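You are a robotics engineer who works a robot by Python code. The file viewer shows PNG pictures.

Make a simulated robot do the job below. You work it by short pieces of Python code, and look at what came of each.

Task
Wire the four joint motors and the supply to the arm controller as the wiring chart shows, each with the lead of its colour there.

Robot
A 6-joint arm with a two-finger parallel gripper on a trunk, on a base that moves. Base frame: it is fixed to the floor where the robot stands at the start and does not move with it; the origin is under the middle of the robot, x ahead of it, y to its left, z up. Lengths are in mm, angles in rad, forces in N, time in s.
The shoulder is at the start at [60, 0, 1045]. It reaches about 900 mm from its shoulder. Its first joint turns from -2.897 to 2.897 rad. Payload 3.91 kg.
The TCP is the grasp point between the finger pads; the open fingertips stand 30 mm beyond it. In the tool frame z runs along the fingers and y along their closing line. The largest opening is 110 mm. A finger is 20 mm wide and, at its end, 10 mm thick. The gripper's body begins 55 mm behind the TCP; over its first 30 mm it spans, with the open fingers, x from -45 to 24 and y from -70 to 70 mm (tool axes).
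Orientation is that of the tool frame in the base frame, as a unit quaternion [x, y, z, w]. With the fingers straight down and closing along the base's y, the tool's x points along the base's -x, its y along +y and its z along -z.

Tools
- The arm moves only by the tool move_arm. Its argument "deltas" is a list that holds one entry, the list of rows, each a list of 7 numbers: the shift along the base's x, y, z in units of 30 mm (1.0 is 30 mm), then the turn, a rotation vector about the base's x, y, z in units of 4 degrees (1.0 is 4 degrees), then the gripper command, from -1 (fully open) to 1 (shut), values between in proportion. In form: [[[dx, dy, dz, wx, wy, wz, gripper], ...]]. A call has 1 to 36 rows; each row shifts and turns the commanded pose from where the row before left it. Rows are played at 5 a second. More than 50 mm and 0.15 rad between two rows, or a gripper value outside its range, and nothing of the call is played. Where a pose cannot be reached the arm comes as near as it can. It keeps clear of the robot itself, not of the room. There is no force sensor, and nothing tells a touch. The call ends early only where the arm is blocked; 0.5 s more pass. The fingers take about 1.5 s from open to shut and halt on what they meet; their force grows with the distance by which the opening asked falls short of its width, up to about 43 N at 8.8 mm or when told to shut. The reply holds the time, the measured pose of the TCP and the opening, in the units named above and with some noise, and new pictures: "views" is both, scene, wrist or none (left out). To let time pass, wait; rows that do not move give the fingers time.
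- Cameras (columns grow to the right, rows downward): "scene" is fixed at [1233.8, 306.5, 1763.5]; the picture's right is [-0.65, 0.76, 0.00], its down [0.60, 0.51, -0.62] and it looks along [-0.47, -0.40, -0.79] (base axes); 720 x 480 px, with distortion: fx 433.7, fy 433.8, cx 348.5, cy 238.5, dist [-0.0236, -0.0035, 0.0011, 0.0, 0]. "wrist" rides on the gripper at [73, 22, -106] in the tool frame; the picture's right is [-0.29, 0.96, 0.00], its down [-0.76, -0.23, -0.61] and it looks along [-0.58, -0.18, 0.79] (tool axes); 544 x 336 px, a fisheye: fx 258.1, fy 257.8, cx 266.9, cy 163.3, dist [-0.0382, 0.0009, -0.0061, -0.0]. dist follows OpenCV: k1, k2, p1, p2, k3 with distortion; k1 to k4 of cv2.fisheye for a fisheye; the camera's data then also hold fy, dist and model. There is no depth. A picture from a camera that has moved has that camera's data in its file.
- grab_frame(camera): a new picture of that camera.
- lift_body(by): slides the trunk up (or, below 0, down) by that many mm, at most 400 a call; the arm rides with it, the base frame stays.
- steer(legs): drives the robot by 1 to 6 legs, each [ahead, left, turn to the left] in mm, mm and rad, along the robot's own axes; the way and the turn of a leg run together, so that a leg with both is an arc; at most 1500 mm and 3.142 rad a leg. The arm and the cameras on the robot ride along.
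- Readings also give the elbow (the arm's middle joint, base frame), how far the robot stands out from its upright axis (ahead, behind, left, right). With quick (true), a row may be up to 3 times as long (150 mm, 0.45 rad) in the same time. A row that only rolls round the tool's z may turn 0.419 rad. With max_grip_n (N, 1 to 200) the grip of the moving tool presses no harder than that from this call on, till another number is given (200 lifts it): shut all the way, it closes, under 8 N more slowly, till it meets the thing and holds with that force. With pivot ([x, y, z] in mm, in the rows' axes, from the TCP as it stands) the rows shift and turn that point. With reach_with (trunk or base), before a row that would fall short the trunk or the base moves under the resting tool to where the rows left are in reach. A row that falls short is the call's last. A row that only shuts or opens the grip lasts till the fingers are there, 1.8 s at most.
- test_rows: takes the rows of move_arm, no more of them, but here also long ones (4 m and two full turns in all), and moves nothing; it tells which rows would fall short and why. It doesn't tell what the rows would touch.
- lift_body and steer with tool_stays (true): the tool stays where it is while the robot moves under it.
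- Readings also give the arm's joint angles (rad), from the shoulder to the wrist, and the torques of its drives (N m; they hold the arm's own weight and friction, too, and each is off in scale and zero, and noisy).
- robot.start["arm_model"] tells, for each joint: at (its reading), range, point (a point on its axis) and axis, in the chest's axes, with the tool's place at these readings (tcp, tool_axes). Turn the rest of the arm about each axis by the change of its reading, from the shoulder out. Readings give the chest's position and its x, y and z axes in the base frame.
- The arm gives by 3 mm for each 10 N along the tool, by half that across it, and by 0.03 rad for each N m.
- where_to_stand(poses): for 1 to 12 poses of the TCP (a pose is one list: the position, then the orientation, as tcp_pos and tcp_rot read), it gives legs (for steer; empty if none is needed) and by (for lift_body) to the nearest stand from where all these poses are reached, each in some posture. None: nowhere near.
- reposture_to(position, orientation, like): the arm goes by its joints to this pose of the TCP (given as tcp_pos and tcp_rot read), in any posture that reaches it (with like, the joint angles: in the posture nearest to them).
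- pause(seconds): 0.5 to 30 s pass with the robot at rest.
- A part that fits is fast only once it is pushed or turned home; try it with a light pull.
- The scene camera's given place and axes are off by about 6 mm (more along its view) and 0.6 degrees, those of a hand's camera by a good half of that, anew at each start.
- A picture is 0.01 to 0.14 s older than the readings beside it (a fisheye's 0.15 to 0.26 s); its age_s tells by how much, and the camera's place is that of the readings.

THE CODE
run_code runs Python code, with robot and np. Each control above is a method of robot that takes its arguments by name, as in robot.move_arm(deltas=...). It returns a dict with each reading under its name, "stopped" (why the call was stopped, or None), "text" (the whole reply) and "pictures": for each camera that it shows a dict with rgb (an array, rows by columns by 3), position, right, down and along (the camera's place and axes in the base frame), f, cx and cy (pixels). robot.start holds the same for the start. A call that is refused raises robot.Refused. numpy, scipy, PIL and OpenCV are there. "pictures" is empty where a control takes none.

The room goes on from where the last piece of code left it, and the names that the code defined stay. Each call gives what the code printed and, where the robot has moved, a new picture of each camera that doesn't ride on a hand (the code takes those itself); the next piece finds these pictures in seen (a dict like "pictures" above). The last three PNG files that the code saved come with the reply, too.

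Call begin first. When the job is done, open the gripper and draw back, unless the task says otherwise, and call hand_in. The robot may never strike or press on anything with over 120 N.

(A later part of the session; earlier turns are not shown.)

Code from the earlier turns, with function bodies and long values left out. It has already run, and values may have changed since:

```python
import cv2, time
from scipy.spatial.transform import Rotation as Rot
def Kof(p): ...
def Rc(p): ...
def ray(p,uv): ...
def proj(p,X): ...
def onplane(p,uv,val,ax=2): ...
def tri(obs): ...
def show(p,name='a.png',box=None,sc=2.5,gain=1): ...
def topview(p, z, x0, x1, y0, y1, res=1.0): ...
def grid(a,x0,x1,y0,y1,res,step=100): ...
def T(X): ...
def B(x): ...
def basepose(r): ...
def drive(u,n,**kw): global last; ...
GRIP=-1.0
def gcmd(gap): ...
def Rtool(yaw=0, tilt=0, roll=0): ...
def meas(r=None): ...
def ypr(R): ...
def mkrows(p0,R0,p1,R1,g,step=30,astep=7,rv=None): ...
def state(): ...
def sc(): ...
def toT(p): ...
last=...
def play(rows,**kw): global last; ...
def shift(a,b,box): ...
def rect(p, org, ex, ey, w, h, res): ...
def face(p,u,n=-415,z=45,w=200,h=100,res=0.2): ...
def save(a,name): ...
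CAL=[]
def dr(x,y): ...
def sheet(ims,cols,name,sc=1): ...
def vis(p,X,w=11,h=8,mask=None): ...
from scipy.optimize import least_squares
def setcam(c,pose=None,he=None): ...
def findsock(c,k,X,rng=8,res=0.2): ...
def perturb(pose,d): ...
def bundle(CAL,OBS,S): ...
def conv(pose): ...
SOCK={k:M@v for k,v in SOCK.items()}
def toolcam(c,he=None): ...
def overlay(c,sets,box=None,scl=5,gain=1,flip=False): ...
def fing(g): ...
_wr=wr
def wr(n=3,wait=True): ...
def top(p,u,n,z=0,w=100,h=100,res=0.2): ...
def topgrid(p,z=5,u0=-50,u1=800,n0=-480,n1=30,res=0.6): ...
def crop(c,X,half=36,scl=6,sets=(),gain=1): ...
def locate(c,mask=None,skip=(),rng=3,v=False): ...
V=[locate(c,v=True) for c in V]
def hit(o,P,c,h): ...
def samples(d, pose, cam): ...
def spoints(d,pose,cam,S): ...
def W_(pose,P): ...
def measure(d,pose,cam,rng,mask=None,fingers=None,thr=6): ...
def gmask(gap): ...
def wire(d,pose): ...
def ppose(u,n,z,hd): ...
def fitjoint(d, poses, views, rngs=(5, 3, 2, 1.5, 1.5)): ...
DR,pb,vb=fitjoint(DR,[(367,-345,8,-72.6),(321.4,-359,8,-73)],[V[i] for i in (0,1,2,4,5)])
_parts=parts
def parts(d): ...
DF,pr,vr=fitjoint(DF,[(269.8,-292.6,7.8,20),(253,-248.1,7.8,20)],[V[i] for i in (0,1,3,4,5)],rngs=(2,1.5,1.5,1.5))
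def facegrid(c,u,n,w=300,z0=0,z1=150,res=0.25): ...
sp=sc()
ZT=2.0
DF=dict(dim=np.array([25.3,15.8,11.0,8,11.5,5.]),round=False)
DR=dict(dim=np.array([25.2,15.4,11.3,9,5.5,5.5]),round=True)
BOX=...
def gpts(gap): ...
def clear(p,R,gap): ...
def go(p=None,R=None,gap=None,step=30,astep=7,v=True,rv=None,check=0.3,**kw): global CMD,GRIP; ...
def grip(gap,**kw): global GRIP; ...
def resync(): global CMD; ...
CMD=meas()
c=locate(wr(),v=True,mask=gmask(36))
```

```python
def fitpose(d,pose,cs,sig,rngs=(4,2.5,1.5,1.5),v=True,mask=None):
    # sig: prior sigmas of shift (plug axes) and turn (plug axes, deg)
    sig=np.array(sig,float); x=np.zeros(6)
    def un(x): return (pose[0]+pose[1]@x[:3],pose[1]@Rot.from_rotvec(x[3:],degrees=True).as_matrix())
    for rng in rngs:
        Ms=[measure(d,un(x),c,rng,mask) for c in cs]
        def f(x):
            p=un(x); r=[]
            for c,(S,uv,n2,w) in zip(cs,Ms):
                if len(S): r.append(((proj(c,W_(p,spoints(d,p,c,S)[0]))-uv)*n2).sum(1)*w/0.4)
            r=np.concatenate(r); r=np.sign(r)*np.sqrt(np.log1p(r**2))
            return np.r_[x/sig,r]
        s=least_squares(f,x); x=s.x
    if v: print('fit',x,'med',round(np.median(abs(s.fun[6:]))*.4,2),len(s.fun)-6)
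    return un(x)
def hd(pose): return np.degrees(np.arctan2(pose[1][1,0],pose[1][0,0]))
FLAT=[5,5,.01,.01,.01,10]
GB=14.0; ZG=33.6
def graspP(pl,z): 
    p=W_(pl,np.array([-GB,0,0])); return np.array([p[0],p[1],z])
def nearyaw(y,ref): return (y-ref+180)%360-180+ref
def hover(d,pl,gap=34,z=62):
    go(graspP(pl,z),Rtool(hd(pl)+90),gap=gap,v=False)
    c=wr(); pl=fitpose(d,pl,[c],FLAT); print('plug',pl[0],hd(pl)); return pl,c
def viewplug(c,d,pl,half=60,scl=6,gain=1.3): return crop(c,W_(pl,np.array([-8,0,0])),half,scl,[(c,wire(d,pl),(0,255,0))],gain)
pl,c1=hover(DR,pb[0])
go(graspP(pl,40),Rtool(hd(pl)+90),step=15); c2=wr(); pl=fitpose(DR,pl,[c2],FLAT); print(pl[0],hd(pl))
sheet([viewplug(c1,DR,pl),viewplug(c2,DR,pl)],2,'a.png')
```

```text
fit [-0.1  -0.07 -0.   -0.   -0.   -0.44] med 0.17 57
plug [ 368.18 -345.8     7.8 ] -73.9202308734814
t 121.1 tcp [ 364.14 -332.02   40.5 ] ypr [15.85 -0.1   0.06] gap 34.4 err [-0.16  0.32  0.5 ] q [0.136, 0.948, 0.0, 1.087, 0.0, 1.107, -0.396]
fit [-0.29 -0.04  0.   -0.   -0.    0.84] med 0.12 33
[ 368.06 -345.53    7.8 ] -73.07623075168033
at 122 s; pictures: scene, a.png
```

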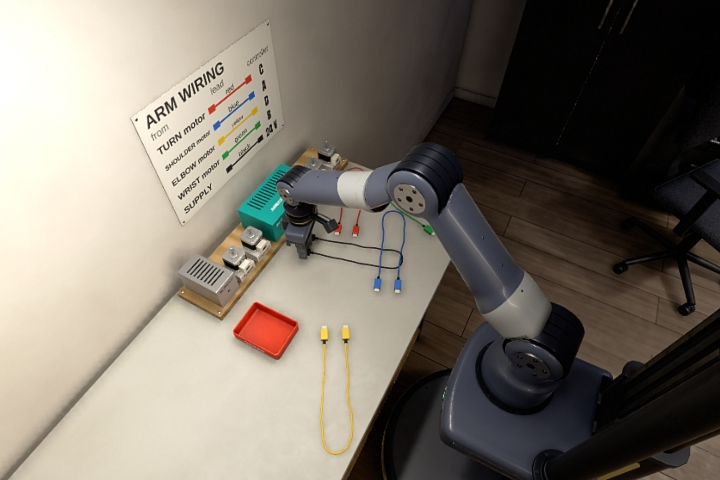

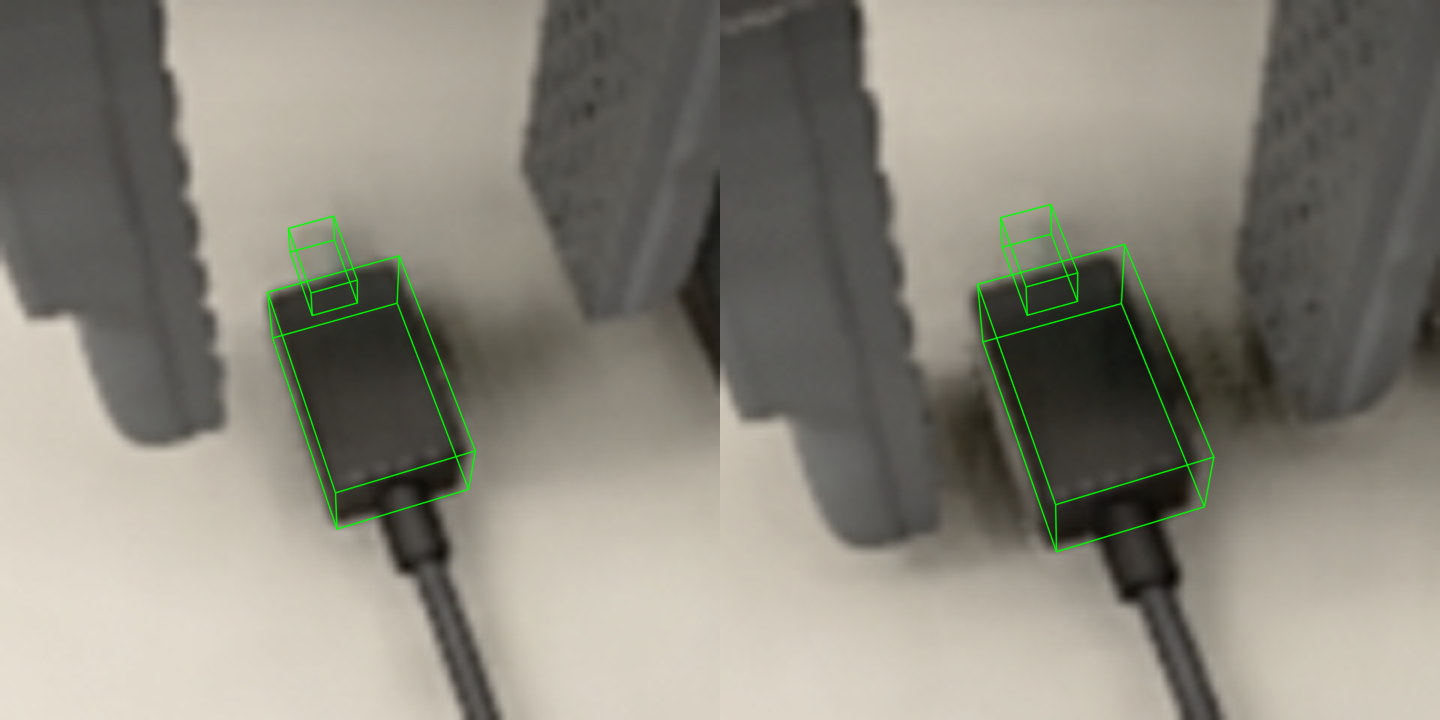

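```python
go(graspP(pl,ZG),Rtool(hd(pl)+90),step=5)
c0=wr(); grip(0); c1=wr(); state()
def intool(pose,pl): return ((pl[0]-pose[0])@pose[1],pose[1].T@pl[1])
def inworld(pose,h): return (pose[0]+pose[1]@h[0],pose[1]@h[1])
H0=intool(CMD,pl); print(H0)
go(CMD[0]+[0,0,45],step=10); c2=wr()
sheet([viewplug(c,DR,inworld(c['pose'],H0),45,5) for c in (c0,c1,c2)],3,'a.png')
```

```text
t 122.2 tcp [ 364.14 -333.04   33.4 ] ypr [16.52 -0.16 -0.04] gap 34.4 err [ 0.16 -0.91 -0.2 ] q [0.136, 0.958, 0.0, 1.091, 0.0, 1.094, -0.408]
gap 14.7
t 124.2 tcp [ 363.82 -333.08   33.7 ] ypr [16.52 -0.26  0.02] gap 14.7 err [-0.16 -0.95  0.1 ] q [0.136, 0.958, 0.0, 1.089, -0.002, 1.096, -0.408]
(array([-14. ,  -0. ,  25.8]), array([[-1., -0.,  0.],
       [-0.,  1.,  0.],
       [-0.,  0., -1.]]))
t 125.6 tcp [ 364.12 -333.14   78.3 ] ypr [16.52 -0.26  0.02] gap 14.7 err [ 0.14 -1.01 -0.3 ] q [0.136, 0.894, 0.0, 1.061, -0.002, 1.189, -0.41]
at 126 s; pictures: scene, a.png
```

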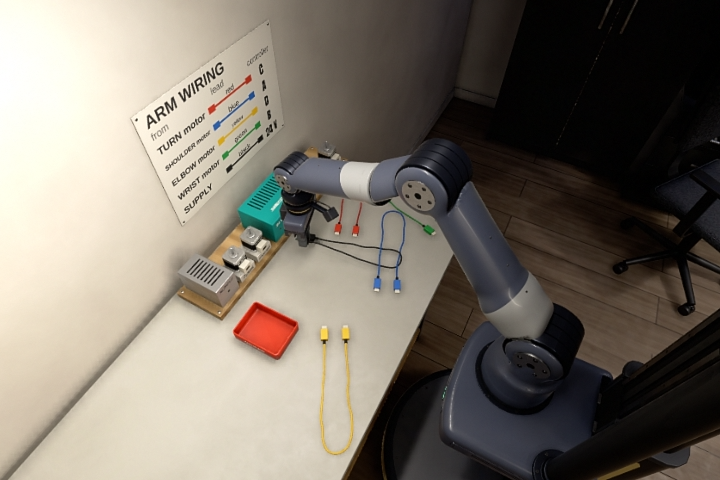

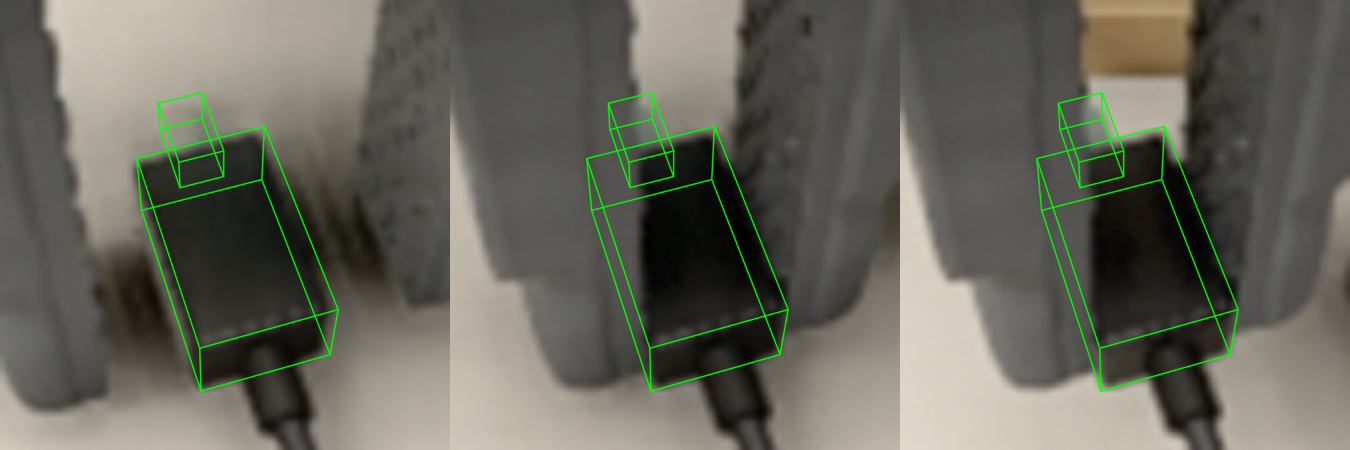

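```python
def vis(p,X,w=11,h=8,mask=None,lim=0.33):
    mask=gmask(p['gap']) if mask is None else mask
    pts=np.array([[X[0]+a,X[1],X[2]+b] for a in (-w,-w/2,0,w/2,w) for b in (-h,0,h)]); uv=proj(p,pts).round().astype(int)
    if (uv<2).any() or (uv[:,0]>541).any() or (uv[:,1]>333).any(): return False
    d=p['position']-X
    if d[1]/np.linalg.norm(d)<lim or np.linalg.norm(d)>330: return False
    return not mask[uv[:,1],uv[:,0]].any()
RP=ppose(0,0,0,-90)[1]
def target(k,back,H,off=(0,0)):
    # tool pose that puts the plug body's front 'back' mm before the face
    R=RP@H[1].T; X=SOCK[k]+[off[0],back,off[1]]; return X-R@H[0],R
def sockwire(k):
    X=SOCK[k]
    if k in('V','SUPPLY'):
        a=np.linspace(0,2*np.pi,24); return [X+np.c_[3.2*np.cos(a),0*a,3.2*np.sin(a)]]
    return [X+np.array([[-6.6,0,-3.4],[6.6,0,-3.4],[6.6,0,3.4],[-6.6,0,3.4],[-6.6,0,-3.4]])]
def look(k,d,H,skip=(),n=4):
    c=locate(wr(n),skip=set(skip)|DONE,v=True); pw=inworld(c['pose'],H)
    print('plug front rel. socket',pw[0]-SOCK[k],'heading',round(hd(pw),2),'pitch',round(np.degrees(np.arcsin(pw[1][2,0])),2),'pose-cmd',c['pose'][0]-CMD[0])
    return c,pw
def viewins(c,k,d,H,half=45,scl=6,gain=1.3):
    pw=inworld(c['pose'],H); uv=W_(pw,np.array([-3,0,0]))
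    return np.hstack([crop(c,uv,half,scl,[],gain),crop(c,uv,half,scl,[(c,wire(d,pw),(0,255,0)),(c,sockwire(k),(255,0,255))],gain)])
DONE=set(); H=H0
go(CMD[0]+[0,0,25],v=False)
p,R=target('SUPPLY',34,H); go(p+[0,0,25],R,step=20,v=False); go(p,R,step=10)
c,pw=look('SUPPLY',DR,H); save(viewins(c,'SUPPLY',DR,H,60,5),'a.png'); show(c['rgb'][::-1,::-1],'b.png',sc=2)
```

```text
t 130.6 tcp [ 568.49 -358.05   79.9 ] ypr [-0.27  0.1  -0.23] gap 14.7 err [-0.61  0.08  0.62] q [-0.211, 0.993, 0.0, 0.869, 0.002, 1.276, 0.234]
['A', 'V'] [-0.46  0.32  0.76 -0.01  0.09 -0.02] [-0.02  0.06  0.   -0.04]
plug front rel. socket [-0.66 34.33  1.16] heading -90.29 pitch 0.11 pose-cmd [-0.65  0.38  1.13]
at 131 s; pictures: scene, a.png, b.png
```

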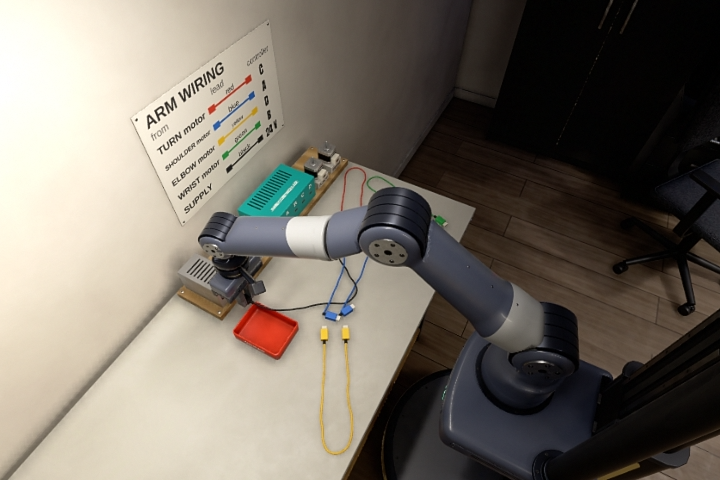

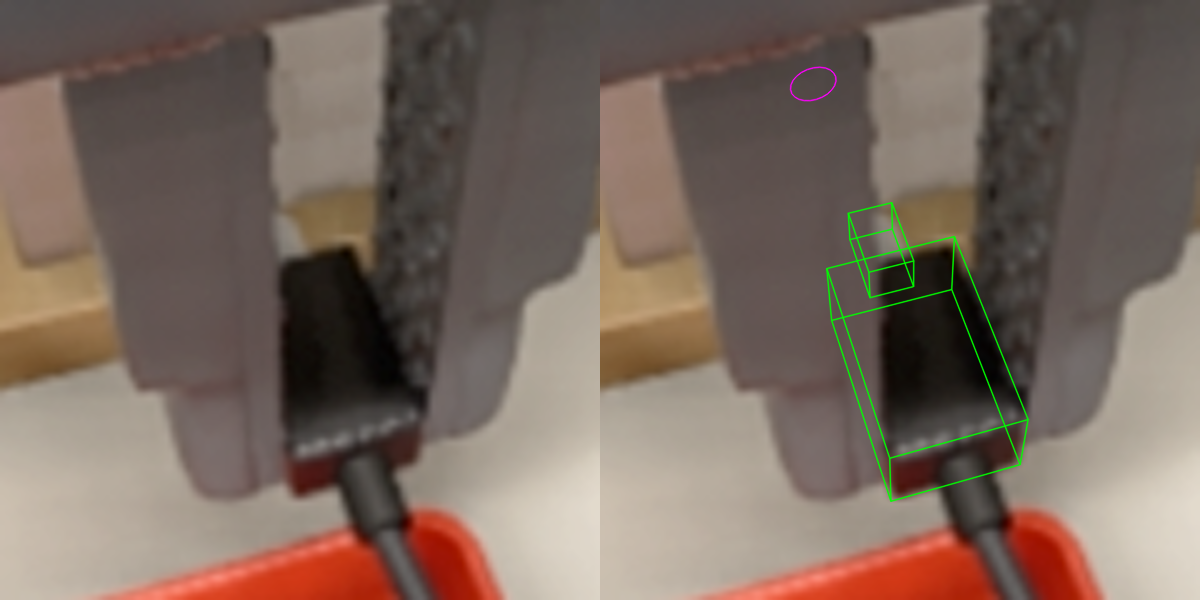

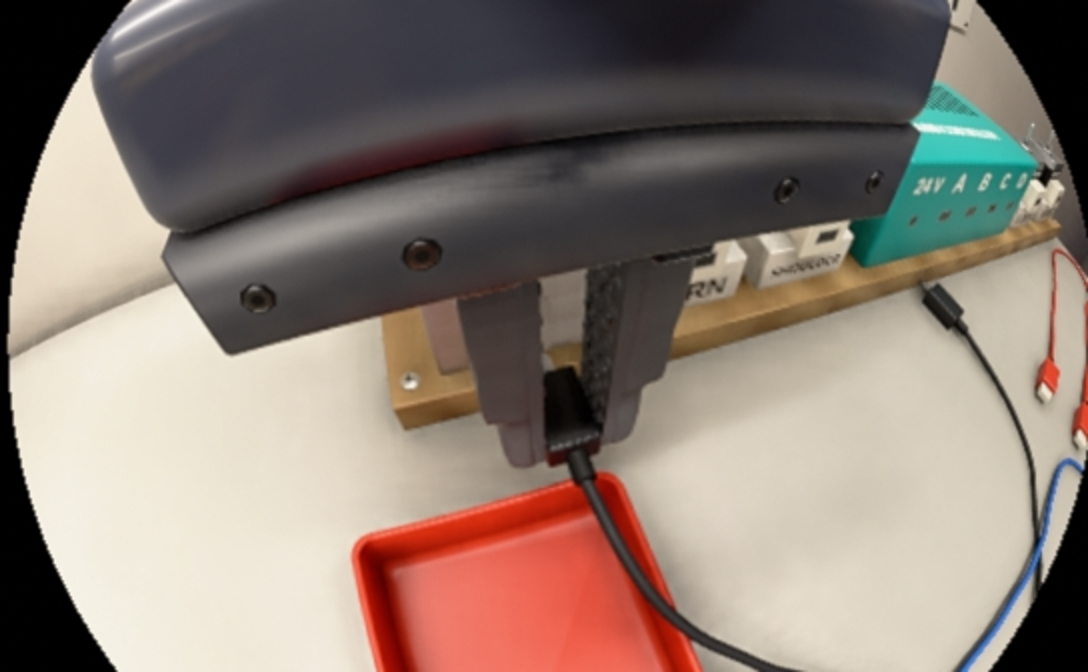

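```python
def align(k,d,H,back,it=3,tol=0.2,off=(0,0),skip=()):
    global CMD
    for i in range(it):
        c,pw=look(k,d,H,skip=set(skip)|{k})
        e=SOCK[k]+[off[0],back,off[1]]-pw[0]
        # take the seen pose as the true one
        CMD=(c['pose'][0].copy(),CMD[1])
        if abs(e[0])<tol and abs(e[2])<tol and abs(e[1])<0.6: break
        if i<it-1: go(CMD[0]+e,v=False)
    return c,pw
p,R=target('SUPPLY',14,H); go(p+[0.6,0,-1],R,step=5)
c,pw=align('SUPPLY',DR,H,14,it=4); save(viewins(c,'SUPPLY',DR,H,60,5),'a.png'); show(c['rgb'][::-1,::-1],'b.png',sc=2)
```

```text
t 132.5 tcp [ 570.45 -379.79   80.6 ] ypr [-0.27  0.1  -0.23] gap 14.7 err [ 0.75 -1.66  2.32] q [-0.204, 1.056, 0.0, 0.75, 0.002, 1.333, 0.227]
['V', 'SHOULDER', 'TURN'] [-1.39  0.4   0.04  0.    0.02  0.01] [-0.01  0.01  0.04  0.   -0.04 -0.01]
plug front rel. socket [-0.38 13.63 -0.  ] heading -90.26 pitch 0.1 pose-cmd [-1.02 -0.32  0.97]
['V', 'SHOULDER', 'TURN'] [-0.29  0.05 -0.04  0.    0.02  0.01] [-0.03  0.02  0.05 -0.02 -0.03  0.  ]
plug front rel. socket [ 0.59 14.   -0.06] heading -90.26 pitch 0.1 pose-cmd [ 0.6  -0.   -0.06]
['V', 'SHOULDER', 'TURN'] [-0.65  0.43  0.26  0.    0.04 -0.01] [-0.02  0.    0.03  0.02 -0.02 -0.01]
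plug front rel. socket [-0.63 14.22 -0.12] heading -90.29 pitch 0.1 pose-cmd [-0.61  0.22 -0.12]
['V', 'SHOULDER', 'TURN'] [-0.6   0.44  0.27  0.    0.04 -0.01] [-0.03  0.01  0.03  0.   -0.02 -0.01]
plug front rel. socket [-0.56 14.27 -0.11] heading -90.29 pitch 0.1 pose-cmd [-0.56  0.27 -0.11]
at 136 s; pictures: scene, a.png, b.png
```

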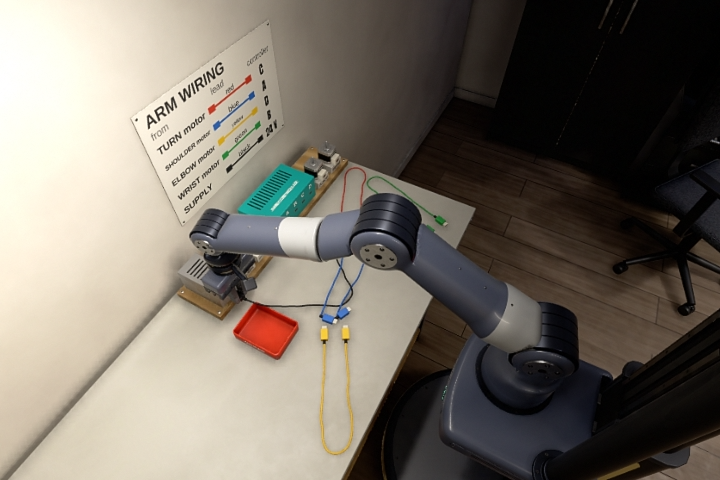

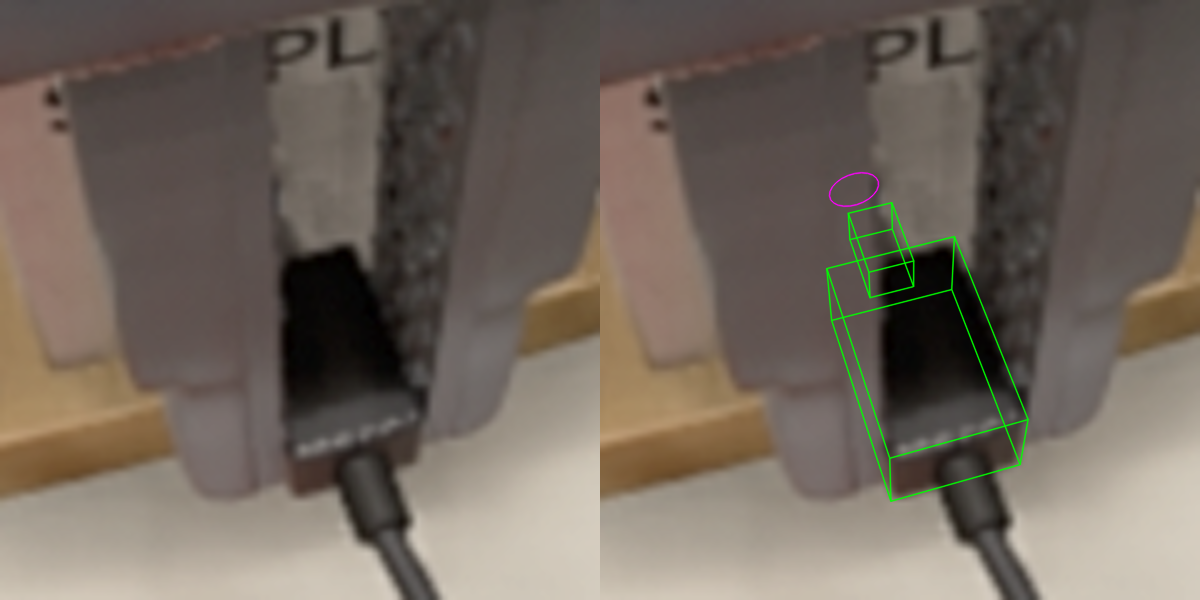

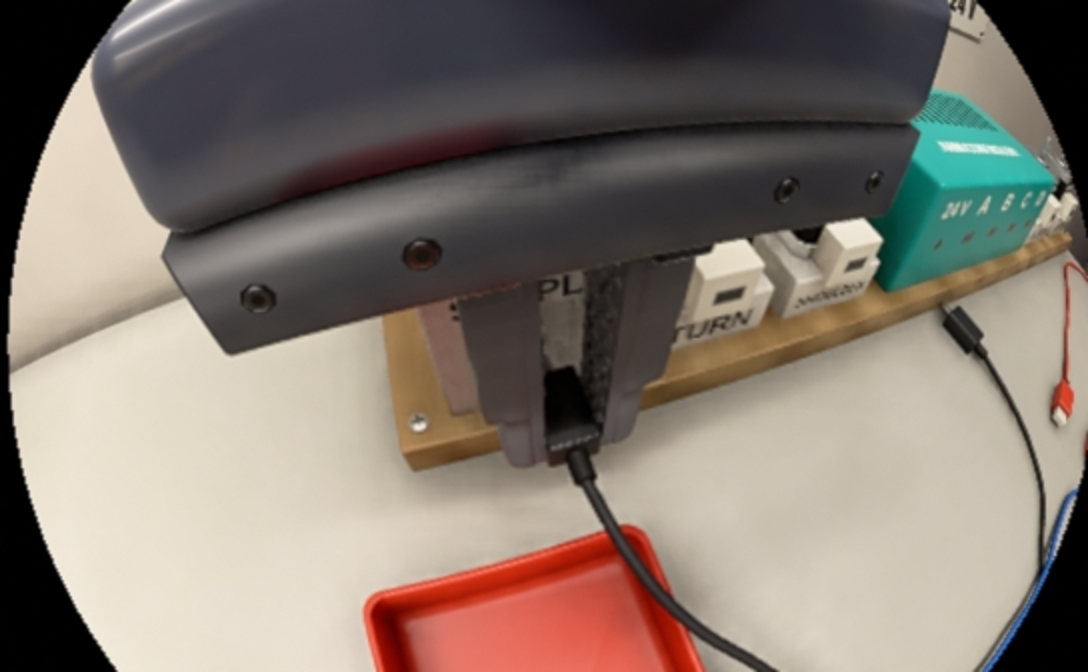

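```python
def align(k,d,H,back,it=6,tol=0.28,off=(0,0),skip=()):
    global CMD
    for i in range(it):
        c,pw=look(k,d,H,skip=set(skip)|{k})
        tip=W_(pw,np.array([d['dim'][3],0,0]))
        e=SOCK[k]+[off[0],back-d['dim'][3],off[1]]-tip
        CMD=(c['pose'][0].copy(),CMD[1])
        if (abs(e[0])<tol and abs(e[2])<tol and abs(e[1])<0.8) or i==it-1: break
        p,R=CMD; e=e*np.array([abs(e[0])>tol*.7,abs(e[1])>.6,abs(e[2])>tol*.7])
        if 0<abs(e[0])<1.0 and abs(ypr(R)[2]-np.degrees(e[0]/231))<0.7:
            Q=Rot.from_rotvec([0,-e[0]/231,0]).as_matrix(); wc=p-R[:,2]*205
            p=wc+Q@(p-wc); R=Q@R; e[0]=0
        go(p+e*0.9,R,v=False)
    print('tip error',tip-SOCK[k]); return c,pw
def look(k,d,H,skip=(),n=4):
    c=locate(wr(n),skip=set(skip)|DONE|{k}); pw=inworld(c['pose'],H)
    print('front',pw[0]-SOCK[k],'ypr',ypr(c['pose'][1]),'lag',c['pose'][0]-CMD[0],'gap',last['finger_gap'],'tq',last['joint torques'],c.get('used'))
    return c,pw
def locate(c,mask=None,skip=(),rng=3,v=False):
    base=(c['pose'][0],c['pose'][1]); o={}
    for k,X in SOCK.items():
        if k in skip: continue
        if vis(c,X,9,6,mask):
            uv,s_=findsock(c,k,X,rng)
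            if s_>0.85: o[k]=uv
    if not o: return c
    def f(x):
        q=setcam(c,perturb(base,x)); return np.r_[x[:3]/0.8,x[3:]/0.08,((proj(q,[SOCK[k] for k in o])-np.array(list(o.values())))/0.08).ravel()]
    s=least_squares(f,np.zeros(6),loss='soft_l1',f_scale=2)
    if v: print(list(o),s.x,(f(s.x)[6:]*.08))
    q=setcam(c,perturb(base,s.x)); q['used']=list(o); return q
c,pw=align('SUPPLY',DR,H,11.5)
ims=[viewins(c,'SUPPLY',DR,H,40,4)]
for i in range(3):
    go(CMD[0]+[0,-2.5,0],v=False); c,pw=look('SUPPLY',DR,H); ims.append(viewins(c,'SUPPLY',DR,H,40,4))
sheet(ims,2,'a.png')
```

```text
front [-0.57 14.28 -0.1 ] ypr [-0.28  0.11 -0.2 ] lag [-0.02  0.01  0.02] gap 14.7 tq [-0.36, -22.25, 0.37, -6.97, 0.04, 0.01, 0.02] ['V', 'SHOULDER', 'TURN']
front [-0.27 11.74 -0.09] ypr [-0.28  0.1  -0.23] lag [-0.26 -0.04  0.01] gap 14.7 tq [-0.38, -22.61, 0.35, -6.91, 0.06, 0.03, 0.01] ['V', 'SHOULDER', 'TURN']
front [ 0.83 11.44  0.29] ypr [-0.27  0.11 -0.18] lag [ 0.84 -0.3   0.38] gap 14.7 tq [-0.42, -22.44, 0.26, -6.97, 0.04, 0.02, 0.01] ['V', 'SHOULDER', 'TURN']
front [ 0.82 11.44  0.26] ypr [-0.27  0.11 -0.18] lag [ 0.69 -0.    0.25] gap 14.7 tq [-0.27, -22.59, 0.27, -6.72, 0.06, -0.04, -0.01] ['V', 'SHOULDER', 'TURN']
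front [-0.39 11.69  0.22] ypr [-0.28  0.1  -0.19] lag [-0.52  0.24  0.2 ] gap 14.7 tq [-0.33, -22.16, 0.32, -6.97, 0.05, 0.03, 0.01] ['V', 'SHOULDER', 'TURN']
front [-0.39 11.7   0.2 ] ypr [-0.28  0.1  -0.2 ] lag [-0.39  0.01  0.19] gap 14.7 tq [-0.4, -22.36, 0.32, -6.89, 0.06, 0.02, 0.0] ['V', 'SHOULDER', 'TURN']
tip error [-0.44  2.7   0.21]
front [0.16 9.43 0.53] ypr [-0.24  0.1  -0.22] lag [0.53 0.23 0.33] gap 14.7 tq [0.94, -21.18, 0.31, -6.42, -0.37, -0.28, 0.03] ['SHOULDER', 'TURN']
front [0.01 7.45 0.31] ypr [-0.28  0.01 -0.18] lag [0.41 0.71 0.13] gap 14.7 tq [1.05, -21.19, 0.33, -6.92, -0.44, -0.61, 0.05] ['SHOULDER', 'TURN']
front [-0.17  6.02  0.09] ypr [-0.29 -0.24 -0.11] lag [ 0.26  1.66 -0.02] gap 14.7 tq [1.25, -21.7, 0.24, -7.77, -0.53, -1.11, 0.05] ['TURN']
at 144 s; pictures: scene, a.png
```

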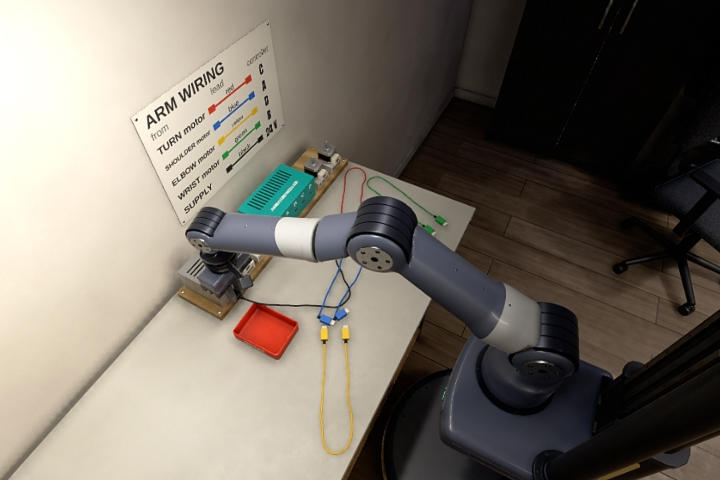

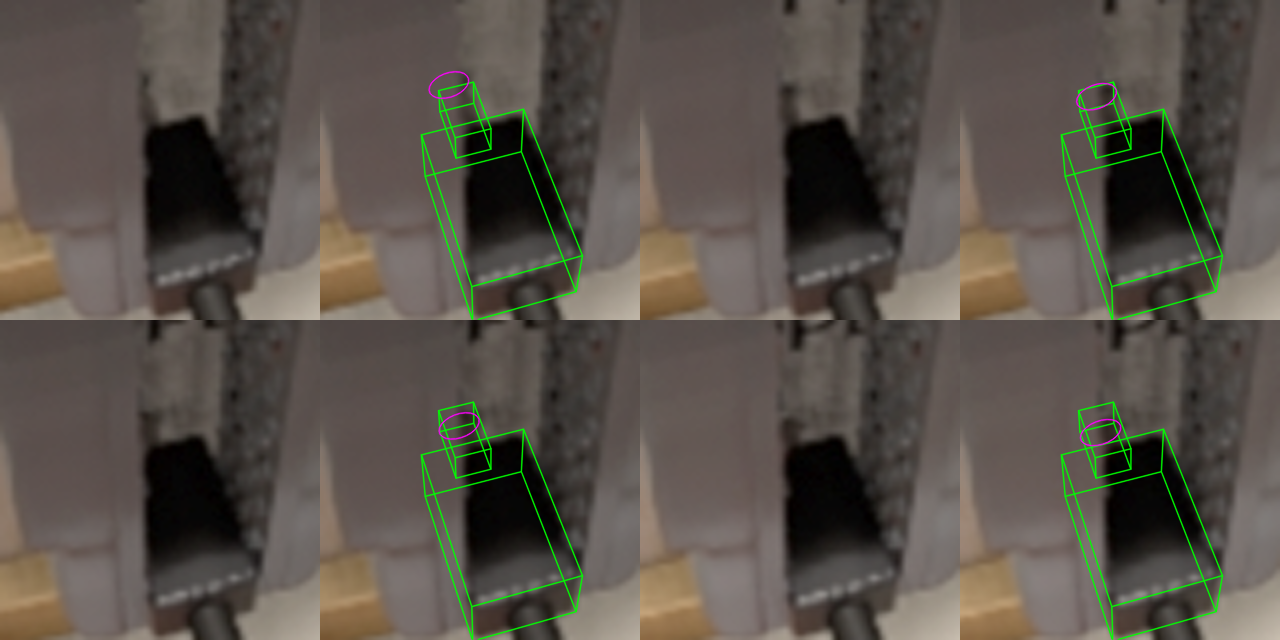

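```python
ims=[]
for i in range(5):
    go(CMD[0]+[0,-2.0,0],v=False); c,pw=look('SUPPLY',DR,H); ims.append(viewins(c,'SUPPLY',DR,H,40,4))
    if last['joint torques'][5]<-4: break
sheet(ims,2,'a.png')
```

```text
front [-0.09  4.98  0.2 ] ypr [-0.29 -0.4  -0.12] lag [0.33 2.56 0.13] gap 14.7 tq [1.9, -21.69, 0.39, -8.39, -0.74, -1.79, 0.06] ['TURN']
front [0.3  2.48 0.58] ypr [-0.19 -0.56 -0.14] lag [0.69 1.98 0.54] gap 14.7 tq [1.72, -21.01, 0.29, -8.7, -0.71, -2.53, 0.04] None
front [ 0.51 -0.72  0.36] ypr [-0.35 -0.31 -0.19] lag [0.91 0.9  0.26] gap 14.7 tq [0.92, -20.92, 0.28, -8.17, -0.41, -2.01, 0.01] None
Traceback (most recent call last):
  File "code30", line 4, in <module>
    go(CMD[0]+[0,-2.0,0],v=False); c,pw=look('SUPPLY',DR,H); ims.append(viewins(c,'SUPPLY',DR,H,40,4))
    ~~^^^^^^^^^^^^^^^^^^^^^^^^^^^
  File "code24", line 21, in go
    if check is not None and d<check: raise RuntimeError(f'too near {k} {d:.1f} at {f:.2f}')
                                      ^^^^^^^^^^^^^^^^^^^^^^^^^^^^^^^^^^^^^^^^^^^^^^^^^^^^^^
RuntimeError: too near gear 0.3 at 0.93
at 147 s; pictures: scene
```

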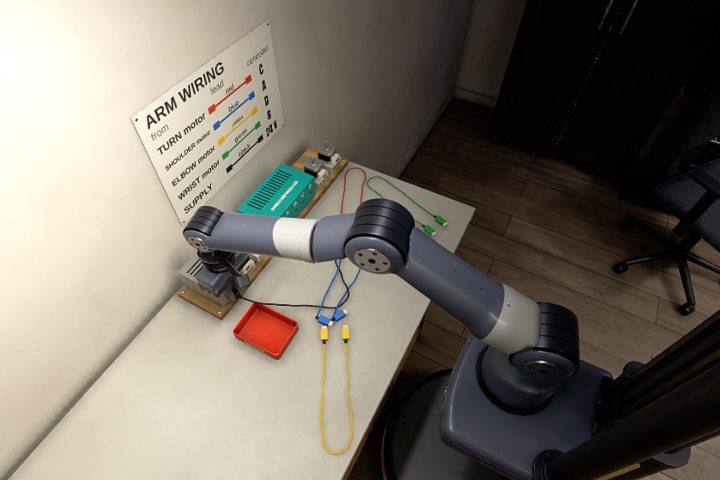

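```python
NF=-406.06
# reference picture of the plane of the socket faces
MU0,MU1,MZ0,MZ1,MR=30,610,20,100,0.25
acc=0;wsum=0
aa=np.arange(MU1,MU0,-MR)-MR/2; bb=np.arange(MZ1,MZ0,-MR)-MR/2; AA,BB=np.meshgrid(aa,bb); PP=np.c_[AA.ravel(),np.full(AA.size,NF),BB.ravel()]
for c_ in CAL:
    uv=proj(c_,PP).astype(np.float32).reshape(AA.shape+(2,))
    im=cv2.remap(c_['rgb'].astype(np.float32),uv[...,0],uv[...,1],cv2.INTER_CUBIC)
    ok=cv2.remap(cv2.GaussianBlur((cv2.dilate(gmask(110),np.ones((7,7),np.uint8))==0).astype(np.float32),(0,0),2),uv[...,0],uv[...,1],cv2.INTER_LINEAR)**4
    dv=c_['position']-PP; ds=np.linalg.norm(dv,axis=1); w_=((dv[:,1]/ds)*150/ds).reshape(AA.shape)**6*ok
    acc=acc+im*w_[...,None]; wsum=wsum+w_
MOS=(acc/(wsum[...,None]+1e-9)).astype(np.float32)
m8=np.clip(MOS,0,255).astype(np.uint8); save(np.vstack([m8[:,:1160],m8[:,1160:]]),'a.png')
show(c['rgb'][::-1,::-1],'b.png',sc=2.5)
```

```text
at 147 s; pictures: a.png, b.png
```

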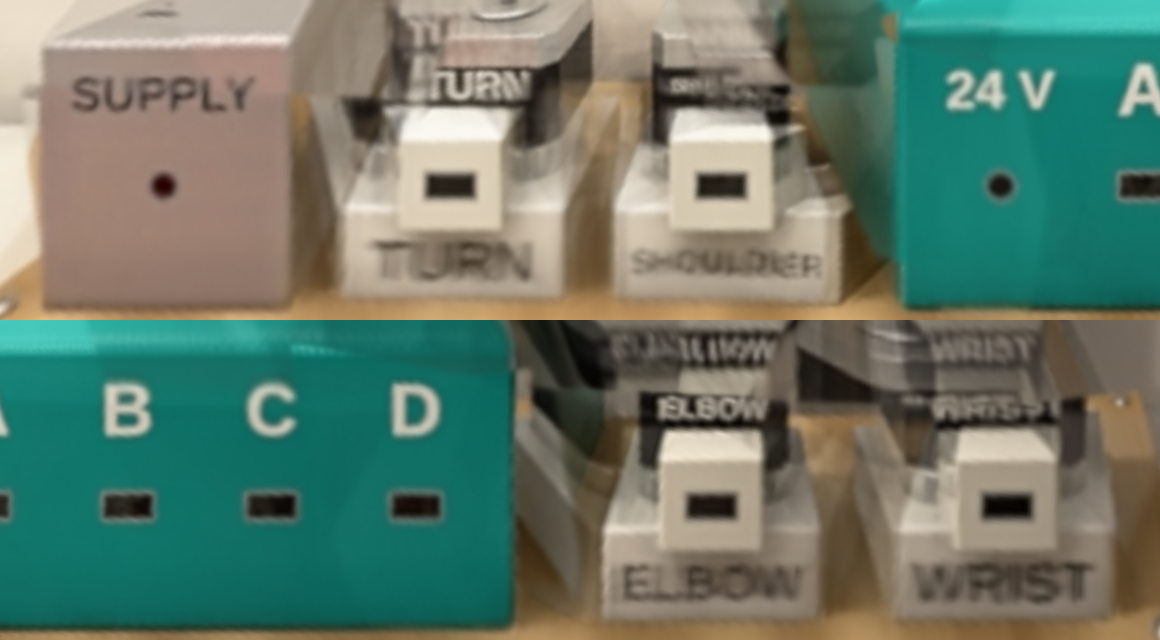

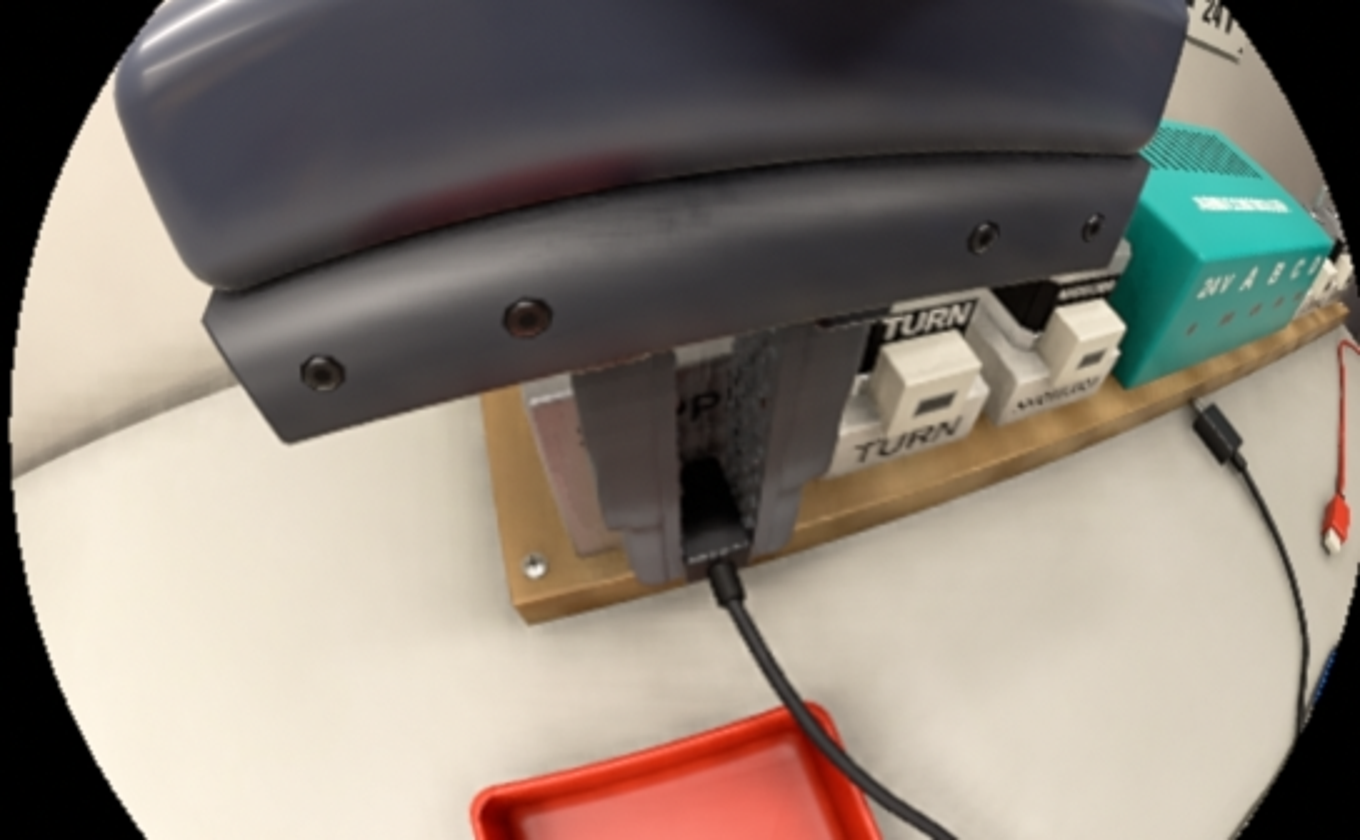

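```python
FEAT={}
def mkfeat(name,u,z,w,h,ns,sock=None):
    best=None
    for n in ns:
        X=np.array([u,n,z]); L=[];Wt=[]
        for c_ in CAL:
            if vis(c_,X,w/2,h/2,cv2.dilate(gmask(110),np.ones((3,3),np.uint8)),0.4):
                a=face(c_,u,n,z,w,h,0.25)[...,1].astype(np.float32); a=(a-a.mean())/a.std(); dv=c_['position']-X; ds=np.linalg.norm(dv)
                L.append(a); Wt.append((dv[1]/ds*150/ds)**2)
        if len(L)<2: continue
        Wt=np.array(Wt)/np.sum(Wt); t=np.tensordot(Wt,np.array(L),1); sco=t.std()
        if best is None or sco>best[0]: best=(sco,X,t.astype(np.float32),len(L))
    FEAT[name]=dict(X=best[1],t=best[2],w=w,h=h,sock=sock); print(name,round(best[0],2),best[1],best[3])
for k in 'ABCD': mkfeat('L'+k,SOCK[k][0],77.5,18,19,[NF])
mkfeat('L24',366.5,77.5,18,15,[NF]); mkfeat('LV',351,77.5,12,15,[NF]); mkfeat('LSU',585,76.5,20,13,[NF]); mkfeat('LLY',554,76.5,20,13,[NF]); mkfeat('LPP',568,76.5,16,13,[NF])
for k in('WRIST','ELBOW','SHOULDER','TURN'):
    mkfeat('b'+k,SOCK[k][0],32.5,46,12,np.arange(-413,-405,0.25)); mkfeat('m'+k,SOCK[k][0],71.5,26,10,np.arange(-430,-415,0.25))
sheet([cv2.copyMakeBorder(np.dstack([np.clip(128+50*f['t'],0,255).astype(np.uint8)]*3),0,80-f['t'].shape[0],0,190-f['t'].shape[1],0) for f in FEAT.values()],6,'a.png')
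```

```text
LA 0.99 [ 323.87 -406.06   77.5 ] 9
LB 0.98 [ 287.94 -406.06   77.5 ] 10
LC 0.98 [ 251.96 -406.06   77.5 ] 9
LD 0.99 [ 216.04 -406.06   77.5 ] 5
L24 0.98 [ 366.5  -406.06   77.5 ] 5
LV 0.98 [ 351.   -406.06   77.5 ] 8
LSU 0.98 [ 585.   -406.06   76.5 ] 3
LLY 0.97 [ 554.   -406.06   76.5 ] 2
LPP 0.99 [ 568.   -406.06   76.5 ] 2
bWRIST 0.93 [  68.21 -410.25   32.5 ] 7
mWRIST 0.95 [  68.21 -420.25   71.5 ] 5
bELBOW 0.94 [ 142.15 -410.     32.5 ] 5
mELBOW 0.97 [ 142.15 -426.75   71.5 ] 3
bSHOULDER 0.92 [ 429.72 -409.75   32.5 ] 6
mSHOULDER 0.99 [ 429.72 -425.75   71.5 ] 2
bTURN 0.95 [ 497.49 -409.75   32.5 ] 7
mTURN 0.95 [ 497.49 -420.25   71.5 ] 6
at 147 s; pictures: a.png
```

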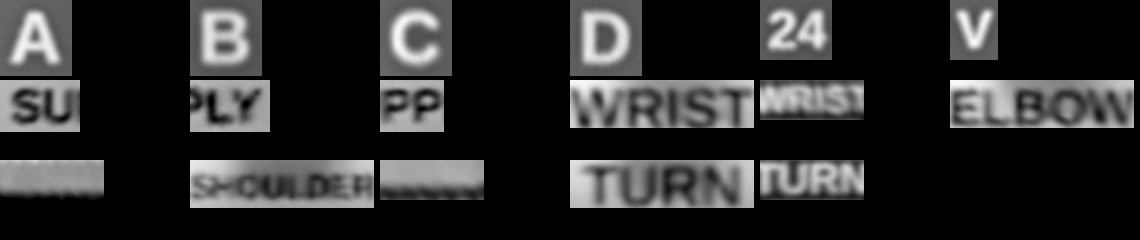

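```python
for k in('WRIST','ELBOW','SHOULDER','TURN'):
    mkfeat('b'+k,SOCK[k][0],32.0,46,11,[-410.0]); mkfeat('m'+k,SOCK[k][0],71.5,26,10,[-420.1])
def findfeat(c,f,rng):
    X=f['X']; res=.25; a=face(c,X[0],X[1],X[2],f['w']+2*rng,f['h']+3*rng,res)[...,1].astype(np.float32)
    m=cv2.matchTemplate(a,f['t'],cv2.TM_CCOEFF_NORMED); j,i=np.unravel_index(m.argmax(),m.shape)
    if min(i,j)==0 or i==m.shape[1]-1 or j==m.shape[0]-1: return None,0
    di=.5*(m[j,i-1]-m[j,i+1])/(m[j,i-1]-2*m[j,i]+m[j,i+1]); dj=.5*(m[j-1,i]-m[j+1,i])/(m[j-1,i]-2*m[j,i]+m[j+1,i])
    return proj(c,[X[0]-((i+di-(m.shape[1]-1)/2)*res),X[1],X[2]-((j+dj-(m.shape[0]-1)/2)*res)])[0],m.max()
def locate(c,mask=None,skip=(),rng=5,v=False):
    base=c['pose']; q=c; x=np.zeros(6)
    for rg in (rng,2):
        o={}
        for k,X in SOCK.items():
            if k not in skip and k not in DONE and vis(q,X,9,6,mask,0.3):
                uv,s_=findsock(q,k,X,rg*1.5)
                if s_>0.8: o[k]=(X,uv)
        for k,f_ in FEAT.items():
            if vis(q,f_['X'],f_['w']/2-1,f_['h']/2-1,mask,0.25):
                uv,s_=findfeat(q,f_,rg)
                if s_>0.75: o[k]=(f_['X'],uv)
        if not o: c['used']=[]; return c
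        Xs=np.array([a for a,b in o.values()]); uvs=np.array([b for a,b in o.values()])
        def f(x):
            r=((proj(setcam(c,perturb(base,x)),Xs)-uvs)/0.1).ravel()
            return np.r_[x[:3]/1.0,x[3:]/0.08,np.sign(r)*2*np.sqrt(np.log1p((r/2)**2))]
        x=least_squares(lambda x:np.r_[x[:3]/1.0,x[3:]/0.08,((proj(setcam(c,perturb(base,x)),Xs)-uvs)/0.1).ravel()],x,loss='soft_l1').x
        x=least_squares(f,x).x; q=setcam(c,perturb(base,x))
    res_=np.linalg.norm(proj(q,Xs)-uvs,axis=1)
    if v: print(x,dict(zip(o,res_.round(2).tolist())))
    q['used']=f'{(res_<0.35).sum()}/{len(o)}'; return q
c=locate(wr(4),skip={'SUPPLY'},v=True); print(inworld(c['pose'],H)[0]-SOCK['SUPPLY'],c['pose'][0]-CMD[0])
save(viewins(c,'SUPPLY',DR,H,45,6,2),'a.png')
```

```text
bWRIST 0.92 [  68.21 -410.     32.  ] 7
mWRIST 0.95 [  68.21 -420.1    71.5 ] 5
bELBOW 0.94 [ 142.15 -410.     32.  ] 5
mELBOW 0.94 [ 142.15 -420.1    71.5 ] 5
bSHOULDER 0.93 [ 429.72 -410.     32.  ] 6
mSHOULDER 0.96 [ 429.72 -420.1    71.5 ] 2
bTURN 0.96 [ 497.49 -410.     32.  ] 7
mTURN 0.95 [ 497.49 -420.1    71.5 ] 6
[-0.52  1.95  0.06 -0.01  0.1  -0.01] {'SHOULDER': 0.06, 'TURN': 0.15, 'LA': 0.06, 'L24': 0.05, 'LV': 0.02, 'bTURN': 0.36}
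[-0.06  1.23  0.42] [0.39 2.85 0.32]
at 147 s; pictures: scene, a.png
```

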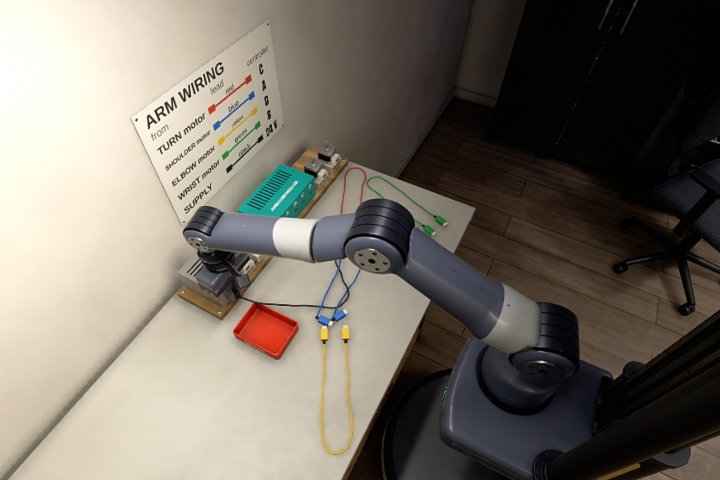

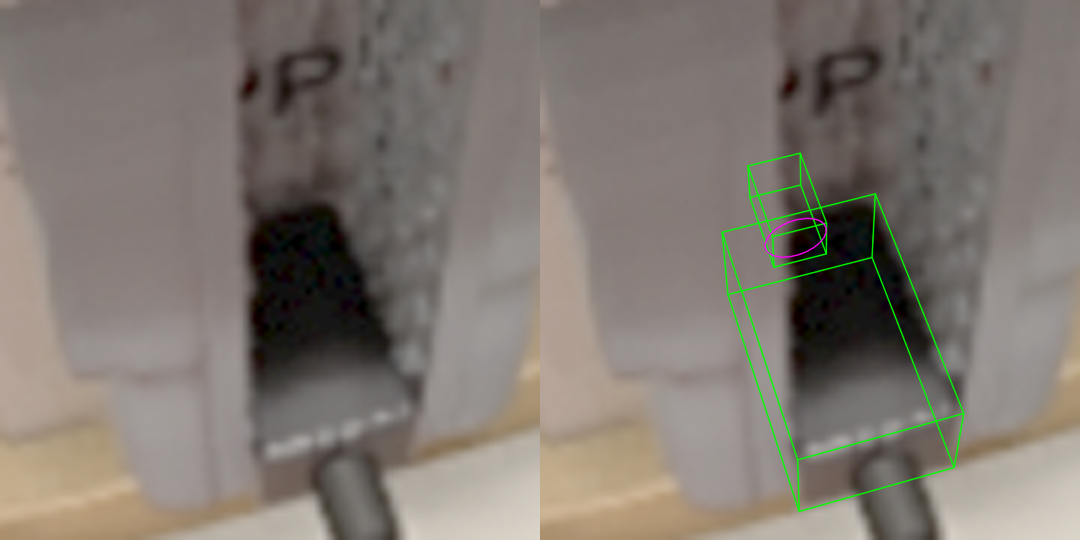

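```python
def force(): return -last['joint torques'][5]/0.231
for i in range(4):
    go(CMD[0]+[0,-1.5,0],v=False,check=None); c,pw=look('SUPPLY',DR,H); print('  F',round(force(),1))
    if force()>19: break
save(viewins(c,'SUPPLY',DR,H,45,6,2),'a.png')
```

```text
front [-0.04  0.01  0.38] ypr [-0.27 -0.37 -0.11] lag [0.39 3.1  0.3 ] gap 14.7 tq [1.48, -21.33, 0.37, -8.54, -0.6, -2.28, 0.04] 7/8
  F 9.9
front [-0.19 -0.33 -0.03] ypr [-0.25 -0.77  0.21] lag [ 0.38  4.08 -0.01] gap 14.7 tq [1.82, -22.69, 0.39, -10.32, -0.82, -3.1, 0.03] 7/8
  F 13.4
front [-0.22 -0.29  0.  ] ypr [-0.19 -0.69  0.22] lag [ 0.34  5.65 -0.  ] gap 14.7 tq [2.59, -22.71, 0.26, -10.97, -1.07, -3.78, 0.02] 6/7
  F 16.4
front [ 0.56 -4.53  0.44] ypr [-0.02 -1.14  0.05] lag [1.   2.71 0.54] gap 14.7 tq [3.22, -21.96, 0.29, -11.82, -1.25, -5.04, 0.01] []
  F 21.8
at 151 s; pictures: scene, a.png
```

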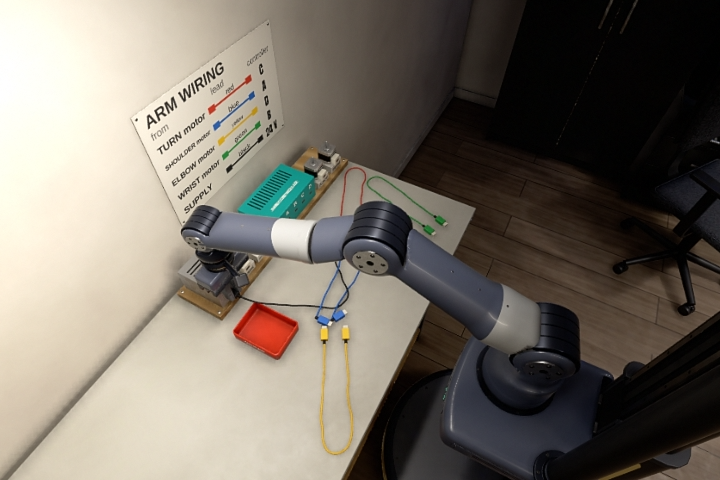

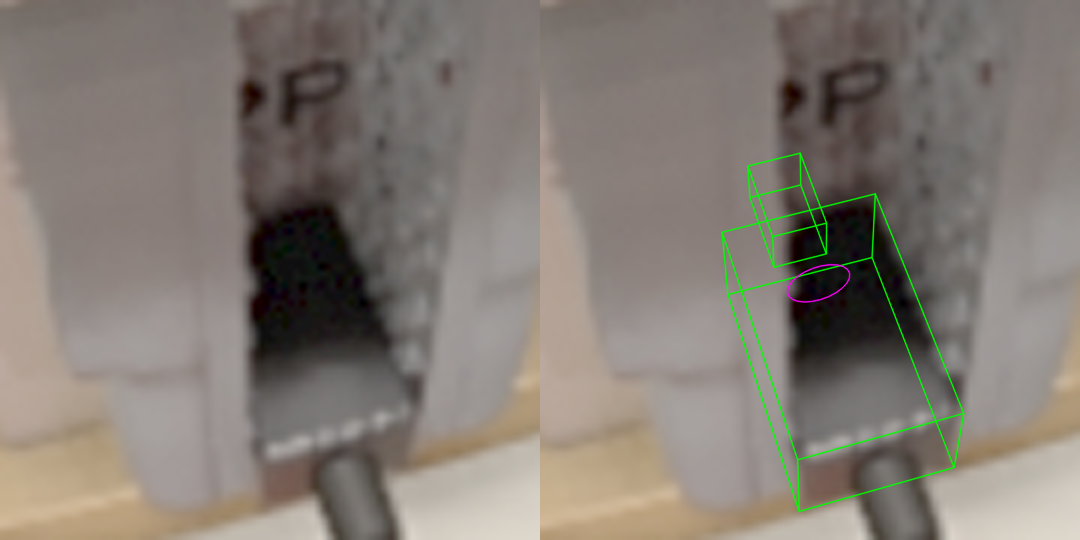

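```python
def wr(n=3,wait=True):
    c=_wr(n,wait); w=0.6 if np.linalg.norm(CMD[0]-c['tcp'][0])<2.5 else 0.0
    return setcam(c,(CMD[0]*w+c['tcp'][0]*(1-w),c['tcp'][1]))
for dn in (0,5,1.5,1.0,0.8):
    if dn: go(CMD[0]+[0,dn,0],v=False,check=None)
    c,pw=look('SUPPLY',DR,H); print('  F',round(force(),1))
    if force()<-2.5: break
```

```text
front [0.26 0.31 0.88] ypr [-0.08 -1.13  0.07] lag [0.72 7.55 0.98] gap 14.7 tq [3.29, -21.99, 0.3, -11.83, -1.27, -5.07, 0.04] 7/8
  F 21.9
front [ 0.04 -0.06  0.33] ypr [-0.19 -0.43  0.09] lag [0.54 2.5  0.27] gap 14.7 tq [1.5, -20.74, 0.29, -8.2, -0.68, -1.67, 0.05] 7/8
  F 7.2
front [0.17 0.17 0.56] ypr [-0.1  -0.17  0.01] lag [0.61 1.35 0.43] gap 14.7 tq [1.65, -20.69, 0.31, -6.95, -0.68, -1.0, 0.05] 7/8
  F 4.3
front [-0.   -0.07  0.29] ypr [-0.18 -0.02  0.04] lag [0.47 0.18 0.13] gap 14.7 tq [1.06, -20.35, 0.4, -6.28, -0.48, -0.43, 0.04] 7/8
  F 1.9
front [ 0.01 -0.06  0.32] ypr [-0.18 -0.02  0.04] lag [ 0.48 -0.61  0.15] gap 14.7 tq [1.0, -20.41, 0.31, -6.22, -0.46, -0.45, 0.04] 7/8
  F 1.9
at 155 s; pictures: scene
```

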